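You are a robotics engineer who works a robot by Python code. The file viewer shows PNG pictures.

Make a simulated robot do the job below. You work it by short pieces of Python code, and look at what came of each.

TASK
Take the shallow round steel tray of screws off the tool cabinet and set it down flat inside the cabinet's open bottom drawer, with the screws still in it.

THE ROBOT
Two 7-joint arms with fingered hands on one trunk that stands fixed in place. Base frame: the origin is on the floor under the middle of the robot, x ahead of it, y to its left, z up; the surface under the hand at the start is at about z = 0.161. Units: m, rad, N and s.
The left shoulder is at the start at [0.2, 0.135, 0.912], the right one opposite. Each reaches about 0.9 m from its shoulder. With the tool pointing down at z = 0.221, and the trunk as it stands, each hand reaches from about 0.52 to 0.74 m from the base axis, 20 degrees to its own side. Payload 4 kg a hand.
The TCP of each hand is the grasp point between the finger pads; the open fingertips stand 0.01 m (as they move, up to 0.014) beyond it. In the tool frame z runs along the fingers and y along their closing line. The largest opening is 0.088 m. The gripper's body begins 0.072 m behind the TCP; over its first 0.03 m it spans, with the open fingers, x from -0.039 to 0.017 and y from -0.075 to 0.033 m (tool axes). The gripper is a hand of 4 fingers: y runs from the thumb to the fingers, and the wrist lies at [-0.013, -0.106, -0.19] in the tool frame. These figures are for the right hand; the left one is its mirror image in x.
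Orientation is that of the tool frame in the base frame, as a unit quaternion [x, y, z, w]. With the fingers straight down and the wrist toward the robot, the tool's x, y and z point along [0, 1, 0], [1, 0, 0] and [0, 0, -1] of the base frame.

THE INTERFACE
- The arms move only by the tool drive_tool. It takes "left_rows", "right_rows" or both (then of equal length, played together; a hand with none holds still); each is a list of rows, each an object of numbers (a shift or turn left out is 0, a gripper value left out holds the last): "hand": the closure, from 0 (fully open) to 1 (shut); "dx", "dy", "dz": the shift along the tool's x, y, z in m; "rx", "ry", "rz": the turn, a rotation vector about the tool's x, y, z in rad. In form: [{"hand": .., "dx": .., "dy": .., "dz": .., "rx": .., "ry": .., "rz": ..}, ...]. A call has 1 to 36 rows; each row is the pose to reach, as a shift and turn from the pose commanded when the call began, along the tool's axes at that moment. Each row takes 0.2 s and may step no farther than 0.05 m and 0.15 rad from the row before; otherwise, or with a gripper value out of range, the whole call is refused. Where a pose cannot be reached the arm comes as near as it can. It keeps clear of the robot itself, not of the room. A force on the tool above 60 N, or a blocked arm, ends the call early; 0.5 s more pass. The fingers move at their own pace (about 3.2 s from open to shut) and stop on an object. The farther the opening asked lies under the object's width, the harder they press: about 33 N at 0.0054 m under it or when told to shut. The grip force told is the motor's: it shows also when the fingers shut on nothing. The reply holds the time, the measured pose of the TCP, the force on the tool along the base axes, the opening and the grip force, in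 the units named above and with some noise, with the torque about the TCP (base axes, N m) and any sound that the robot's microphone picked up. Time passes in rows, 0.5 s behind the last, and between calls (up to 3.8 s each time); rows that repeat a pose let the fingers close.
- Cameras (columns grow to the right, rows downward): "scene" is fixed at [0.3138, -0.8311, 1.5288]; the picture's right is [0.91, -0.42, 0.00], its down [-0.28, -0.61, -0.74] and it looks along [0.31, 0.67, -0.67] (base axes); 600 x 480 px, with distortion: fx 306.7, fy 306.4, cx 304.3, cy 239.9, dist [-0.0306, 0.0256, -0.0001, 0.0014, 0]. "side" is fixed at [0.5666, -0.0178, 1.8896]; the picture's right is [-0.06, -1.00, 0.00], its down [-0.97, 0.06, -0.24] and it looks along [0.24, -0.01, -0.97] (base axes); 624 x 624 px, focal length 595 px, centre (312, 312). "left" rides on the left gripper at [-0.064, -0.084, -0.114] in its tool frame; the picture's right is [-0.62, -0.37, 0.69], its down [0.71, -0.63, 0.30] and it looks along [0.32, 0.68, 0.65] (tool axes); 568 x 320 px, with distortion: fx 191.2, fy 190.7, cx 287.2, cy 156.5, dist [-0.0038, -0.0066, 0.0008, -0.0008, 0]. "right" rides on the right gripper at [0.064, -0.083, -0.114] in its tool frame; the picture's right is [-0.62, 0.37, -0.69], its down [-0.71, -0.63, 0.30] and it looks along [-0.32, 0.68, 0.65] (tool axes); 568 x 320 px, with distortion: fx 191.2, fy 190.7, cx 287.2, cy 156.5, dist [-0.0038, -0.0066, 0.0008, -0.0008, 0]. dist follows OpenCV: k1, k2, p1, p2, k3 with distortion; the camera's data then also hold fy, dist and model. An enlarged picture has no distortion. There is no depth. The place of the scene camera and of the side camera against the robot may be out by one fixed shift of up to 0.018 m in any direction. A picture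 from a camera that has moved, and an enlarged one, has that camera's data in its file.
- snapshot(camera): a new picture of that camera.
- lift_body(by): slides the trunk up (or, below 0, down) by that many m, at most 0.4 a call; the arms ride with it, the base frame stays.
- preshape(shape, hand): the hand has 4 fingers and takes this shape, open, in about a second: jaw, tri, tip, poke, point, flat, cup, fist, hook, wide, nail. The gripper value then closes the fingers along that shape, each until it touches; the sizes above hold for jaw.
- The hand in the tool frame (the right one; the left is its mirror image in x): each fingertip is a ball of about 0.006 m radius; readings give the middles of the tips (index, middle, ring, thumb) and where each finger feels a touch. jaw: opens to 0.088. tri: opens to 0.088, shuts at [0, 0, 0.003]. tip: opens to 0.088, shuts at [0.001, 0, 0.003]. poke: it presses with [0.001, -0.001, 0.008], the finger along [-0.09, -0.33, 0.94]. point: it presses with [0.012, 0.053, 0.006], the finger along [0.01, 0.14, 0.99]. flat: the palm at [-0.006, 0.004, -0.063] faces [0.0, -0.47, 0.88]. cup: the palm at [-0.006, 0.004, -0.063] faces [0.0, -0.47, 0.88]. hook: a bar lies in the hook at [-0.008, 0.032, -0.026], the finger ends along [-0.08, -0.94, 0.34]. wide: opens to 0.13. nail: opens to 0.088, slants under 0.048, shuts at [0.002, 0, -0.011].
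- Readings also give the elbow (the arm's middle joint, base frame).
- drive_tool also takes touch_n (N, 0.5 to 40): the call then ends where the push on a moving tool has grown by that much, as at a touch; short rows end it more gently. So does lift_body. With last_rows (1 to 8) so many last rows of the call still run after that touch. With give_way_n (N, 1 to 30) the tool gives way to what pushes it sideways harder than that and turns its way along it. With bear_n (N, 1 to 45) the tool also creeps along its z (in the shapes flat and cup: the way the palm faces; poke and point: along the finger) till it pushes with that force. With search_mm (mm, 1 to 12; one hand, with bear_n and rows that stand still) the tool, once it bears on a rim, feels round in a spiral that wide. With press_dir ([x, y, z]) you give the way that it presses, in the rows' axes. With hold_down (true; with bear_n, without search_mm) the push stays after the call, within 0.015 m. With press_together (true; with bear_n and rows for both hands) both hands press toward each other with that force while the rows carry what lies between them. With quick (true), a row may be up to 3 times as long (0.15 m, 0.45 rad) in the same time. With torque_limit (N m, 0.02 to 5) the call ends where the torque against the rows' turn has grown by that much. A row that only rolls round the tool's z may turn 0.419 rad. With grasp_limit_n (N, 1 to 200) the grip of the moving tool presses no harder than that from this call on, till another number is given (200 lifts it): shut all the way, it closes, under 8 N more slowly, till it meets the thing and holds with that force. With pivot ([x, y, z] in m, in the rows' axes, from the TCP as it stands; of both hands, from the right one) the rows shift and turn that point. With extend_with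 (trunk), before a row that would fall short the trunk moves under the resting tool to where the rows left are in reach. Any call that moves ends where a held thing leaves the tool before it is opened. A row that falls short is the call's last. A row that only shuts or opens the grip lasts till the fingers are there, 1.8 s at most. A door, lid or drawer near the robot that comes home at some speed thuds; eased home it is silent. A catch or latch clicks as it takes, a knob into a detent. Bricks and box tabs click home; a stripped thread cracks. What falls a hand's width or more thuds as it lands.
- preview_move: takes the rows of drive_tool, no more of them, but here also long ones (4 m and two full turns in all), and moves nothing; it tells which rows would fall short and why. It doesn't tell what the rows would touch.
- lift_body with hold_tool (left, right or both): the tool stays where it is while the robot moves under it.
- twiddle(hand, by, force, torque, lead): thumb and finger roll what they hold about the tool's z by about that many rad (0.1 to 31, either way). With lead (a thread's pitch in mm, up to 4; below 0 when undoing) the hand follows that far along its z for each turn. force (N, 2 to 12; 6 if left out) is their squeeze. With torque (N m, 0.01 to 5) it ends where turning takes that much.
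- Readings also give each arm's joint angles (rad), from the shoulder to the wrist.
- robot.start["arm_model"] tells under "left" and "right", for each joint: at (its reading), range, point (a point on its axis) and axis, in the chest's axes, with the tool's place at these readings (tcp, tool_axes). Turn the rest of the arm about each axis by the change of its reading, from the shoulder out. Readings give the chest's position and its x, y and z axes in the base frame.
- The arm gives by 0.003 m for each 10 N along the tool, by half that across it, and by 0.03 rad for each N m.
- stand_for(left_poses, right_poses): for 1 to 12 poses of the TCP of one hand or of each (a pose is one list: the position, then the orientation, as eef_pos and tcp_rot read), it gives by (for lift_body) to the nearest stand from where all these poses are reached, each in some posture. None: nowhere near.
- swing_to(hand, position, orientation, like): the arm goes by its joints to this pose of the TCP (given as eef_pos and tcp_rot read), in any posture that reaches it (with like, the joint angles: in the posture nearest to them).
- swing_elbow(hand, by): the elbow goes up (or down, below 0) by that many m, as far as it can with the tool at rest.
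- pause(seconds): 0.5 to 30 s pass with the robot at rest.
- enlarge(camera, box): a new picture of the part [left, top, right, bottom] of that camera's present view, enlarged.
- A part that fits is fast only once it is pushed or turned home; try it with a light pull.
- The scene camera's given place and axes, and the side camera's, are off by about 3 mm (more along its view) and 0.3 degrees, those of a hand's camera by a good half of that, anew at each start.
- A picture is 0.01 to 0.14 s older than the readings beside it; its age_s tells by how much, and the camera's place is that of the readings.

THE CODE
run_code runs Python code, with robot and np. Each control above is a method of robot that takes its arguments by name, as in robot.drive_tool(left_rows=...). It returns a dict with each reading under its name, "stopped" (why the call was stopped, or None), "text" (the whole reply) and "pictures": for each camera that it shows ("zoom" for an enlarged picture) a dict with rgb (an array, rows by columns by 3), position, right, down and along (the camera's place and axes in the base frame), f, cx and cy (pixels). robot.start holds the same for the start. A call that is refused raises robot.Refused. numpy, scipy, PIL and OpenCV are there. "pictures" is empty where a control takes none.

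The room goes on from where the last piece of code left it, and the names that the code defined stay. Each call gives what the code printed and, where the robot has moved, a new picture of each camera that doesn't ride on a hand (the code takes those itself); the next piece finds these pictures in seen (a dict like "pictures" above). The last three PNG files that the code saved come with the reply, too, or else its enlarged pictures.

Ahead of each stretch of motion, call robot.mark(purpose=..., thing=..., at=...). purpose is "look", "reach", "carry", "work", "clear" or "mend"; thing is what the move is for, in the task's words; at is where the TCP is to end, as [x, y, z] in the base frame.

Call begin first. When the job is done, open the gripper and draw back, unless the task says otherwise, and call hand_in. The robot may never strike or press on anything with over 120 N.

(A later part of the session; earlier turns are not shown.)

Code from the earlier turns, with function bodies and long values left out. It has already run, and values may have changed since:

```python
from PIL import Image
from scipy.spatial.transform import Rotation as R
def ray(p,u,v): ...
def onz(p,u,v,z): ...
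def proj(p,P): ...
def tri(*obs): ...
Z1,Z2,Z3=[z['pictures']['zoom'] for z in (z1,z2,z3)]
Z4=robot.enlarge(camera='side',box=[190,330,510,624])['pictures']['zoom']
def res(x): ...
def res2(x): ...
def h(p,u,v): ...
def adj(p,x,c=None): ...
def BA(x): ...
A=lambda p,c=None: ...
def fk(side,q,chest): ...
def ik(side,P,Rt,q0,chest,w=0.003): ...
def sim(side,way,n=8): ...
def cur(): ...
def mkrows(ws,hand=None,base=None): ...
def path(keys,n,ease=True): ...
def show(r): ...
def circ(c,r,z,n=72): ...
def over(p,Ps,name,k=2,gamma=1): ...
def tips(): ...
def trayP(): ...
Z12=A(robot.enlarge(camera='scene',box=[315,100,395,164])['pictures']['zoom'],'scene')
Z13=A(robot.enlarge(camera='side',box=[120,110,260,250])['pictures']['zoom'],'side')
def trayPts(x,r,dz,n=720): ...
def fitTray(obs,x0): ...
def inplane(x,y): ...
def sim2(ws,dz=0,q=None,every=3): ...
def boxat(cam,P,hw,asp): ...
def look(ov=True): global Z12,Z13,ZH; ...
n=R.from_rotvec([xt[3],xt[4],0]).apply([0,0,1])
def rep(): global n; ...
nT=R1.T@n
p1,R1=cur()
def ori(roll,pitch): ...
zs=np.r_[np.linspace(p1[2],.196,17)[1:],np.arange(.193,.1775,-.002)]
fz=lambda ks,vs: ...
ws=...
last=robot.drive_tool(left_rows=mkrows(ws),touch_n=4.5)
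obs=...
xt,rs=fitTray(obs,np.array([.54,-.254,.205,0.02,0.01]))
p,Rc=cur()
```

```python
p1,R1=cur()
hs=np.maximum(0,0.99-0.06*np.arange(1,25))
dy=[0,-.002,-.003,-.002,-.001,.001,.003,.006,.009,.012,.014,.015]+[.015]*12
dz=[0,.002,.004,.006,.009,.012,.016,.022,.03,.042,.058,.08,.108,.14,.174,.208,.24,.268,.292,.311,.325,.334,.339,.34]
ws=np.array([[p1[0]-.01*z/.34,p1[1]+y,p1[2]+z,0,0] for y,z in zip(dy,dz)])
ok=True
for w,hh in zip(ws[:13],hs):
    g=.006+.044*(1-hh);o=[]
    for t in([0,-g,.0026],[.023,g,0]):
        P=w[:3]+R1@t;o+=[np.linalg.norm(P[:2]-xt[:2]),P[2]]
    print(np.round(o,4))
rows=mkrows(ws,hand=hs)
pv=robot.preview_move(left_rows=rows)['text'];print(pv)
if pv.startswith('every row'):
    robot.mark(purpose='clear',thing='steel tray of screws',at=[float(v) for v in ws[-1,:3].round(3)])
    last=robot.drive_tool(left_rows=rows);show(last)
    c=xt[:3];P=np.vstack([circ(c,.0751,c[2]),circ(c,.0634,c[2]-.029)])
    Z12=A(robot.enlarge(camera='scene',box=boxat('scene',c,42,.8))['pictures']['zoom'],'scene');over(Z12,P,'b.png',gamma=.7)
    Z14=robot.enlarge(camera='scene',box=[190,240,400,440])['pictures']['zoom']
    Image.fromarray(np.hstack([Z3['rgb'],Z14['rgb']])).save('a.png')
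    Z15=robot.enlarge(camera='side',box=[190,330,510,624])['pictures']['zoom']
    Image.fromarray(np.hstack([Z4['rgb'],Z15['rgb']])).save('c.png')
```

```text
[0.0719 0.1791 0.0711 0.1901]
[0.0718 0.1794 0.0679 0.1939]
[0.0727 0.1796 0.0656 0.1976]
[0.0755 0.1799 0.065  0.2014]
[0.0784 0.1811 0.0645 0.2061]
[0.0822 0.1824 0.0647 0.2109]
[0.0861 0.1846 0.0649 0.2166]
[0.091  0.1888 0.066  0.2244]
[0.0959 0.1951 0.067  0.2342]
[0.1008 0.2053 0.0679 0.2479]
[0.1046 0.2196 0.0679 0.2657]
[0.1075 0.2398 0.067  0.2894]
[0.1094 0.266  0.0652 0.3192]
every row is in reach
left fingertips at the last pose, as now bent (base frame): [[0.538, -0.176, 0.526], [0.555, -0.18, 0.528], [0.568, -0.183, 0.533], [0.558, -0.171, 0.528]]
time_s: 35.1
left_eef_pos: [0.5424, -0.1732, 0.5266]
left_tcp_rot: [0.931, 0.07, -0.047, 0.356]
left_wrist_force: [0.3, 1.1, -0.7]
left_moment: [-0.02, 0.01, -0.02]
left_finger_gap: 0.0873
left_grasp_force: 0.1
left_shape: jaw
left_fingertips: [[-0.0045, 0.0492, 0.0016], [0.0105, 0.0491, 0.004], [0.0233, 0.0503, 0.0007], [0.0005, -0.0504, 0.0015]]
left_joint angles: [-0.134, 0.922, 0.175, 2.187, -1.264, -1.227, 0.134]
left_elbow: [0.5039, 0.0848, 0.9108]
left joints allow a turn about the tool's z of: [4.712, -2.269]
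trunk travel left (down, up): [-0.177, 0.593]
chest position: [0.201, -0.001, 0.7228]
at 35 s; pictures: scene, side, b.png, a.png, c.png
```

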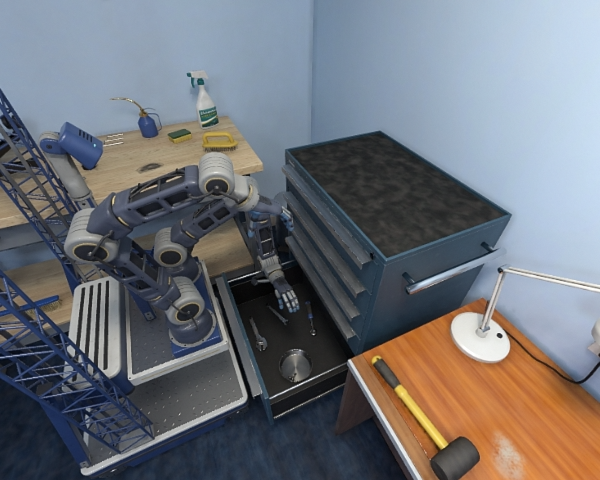

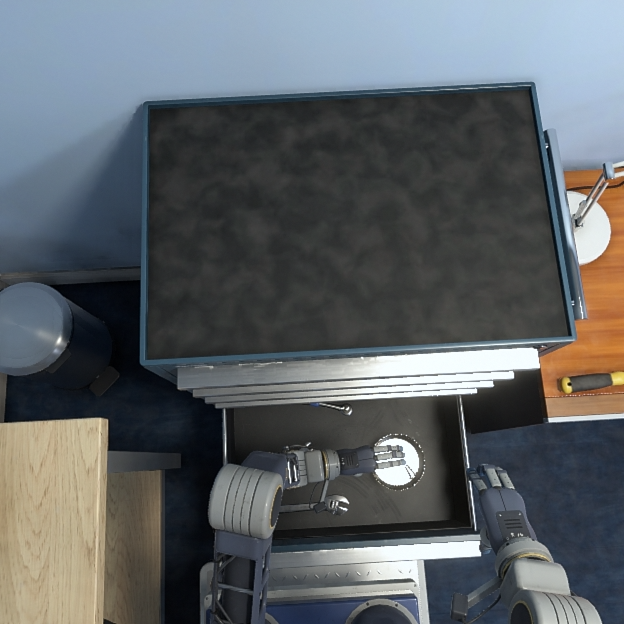

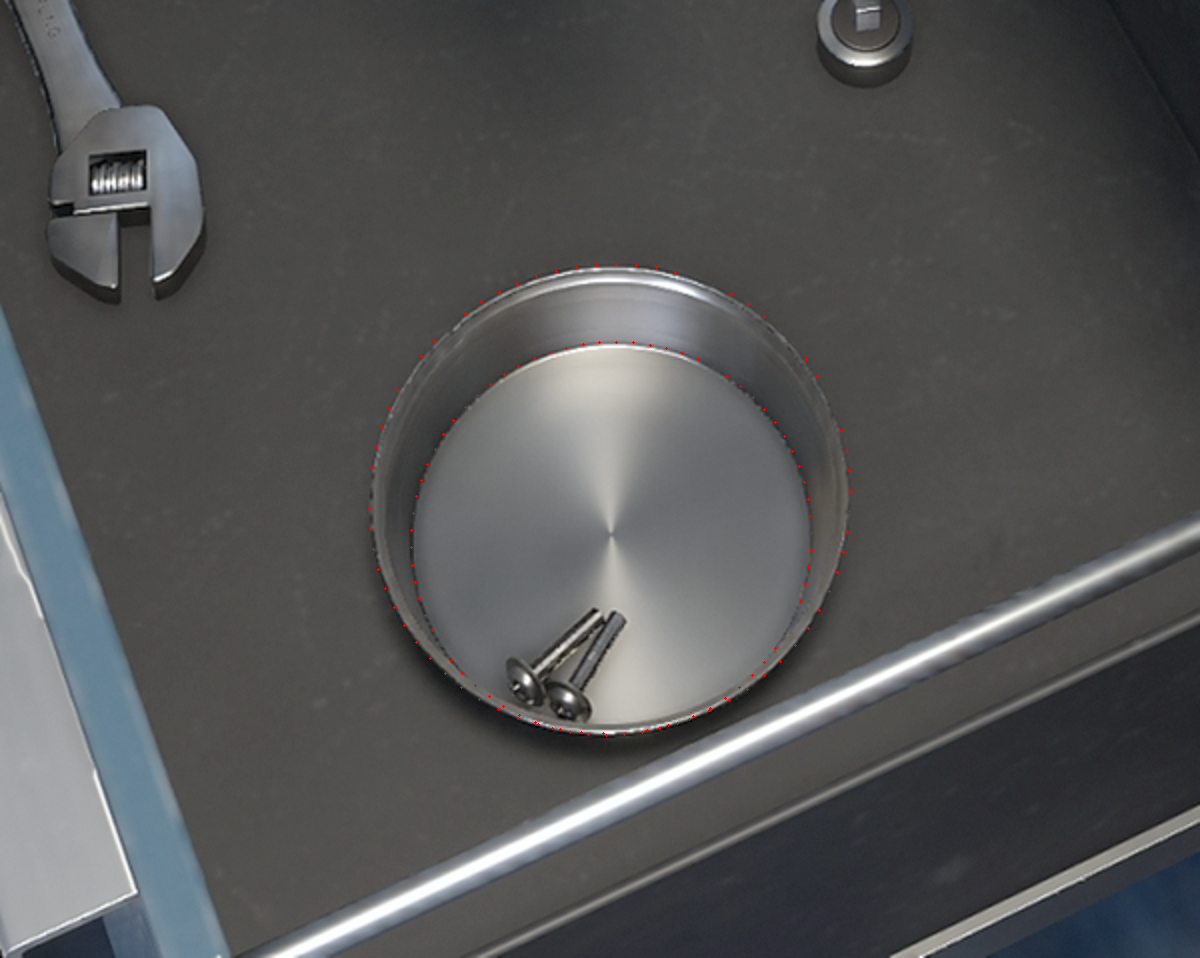

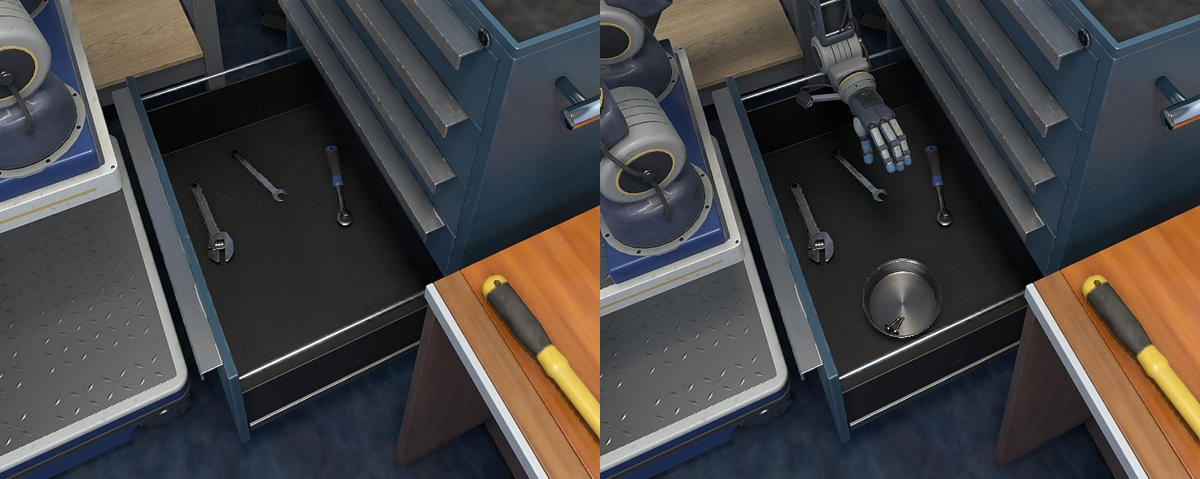

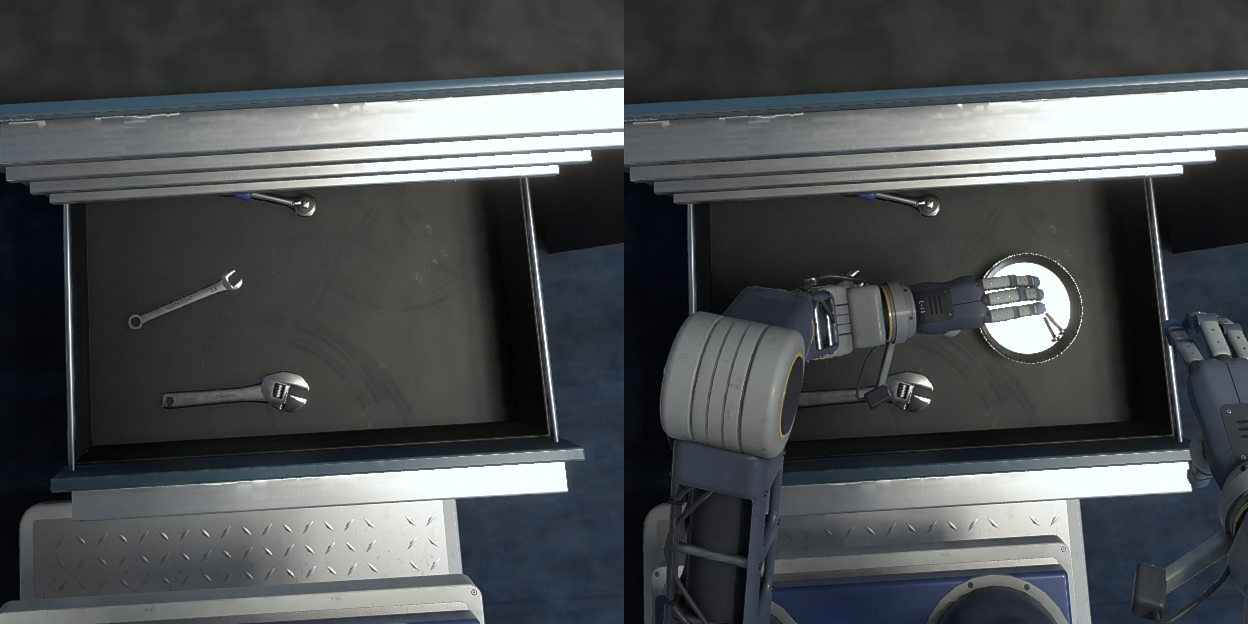

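Request:
hand_in()

```text
Handed in.
```

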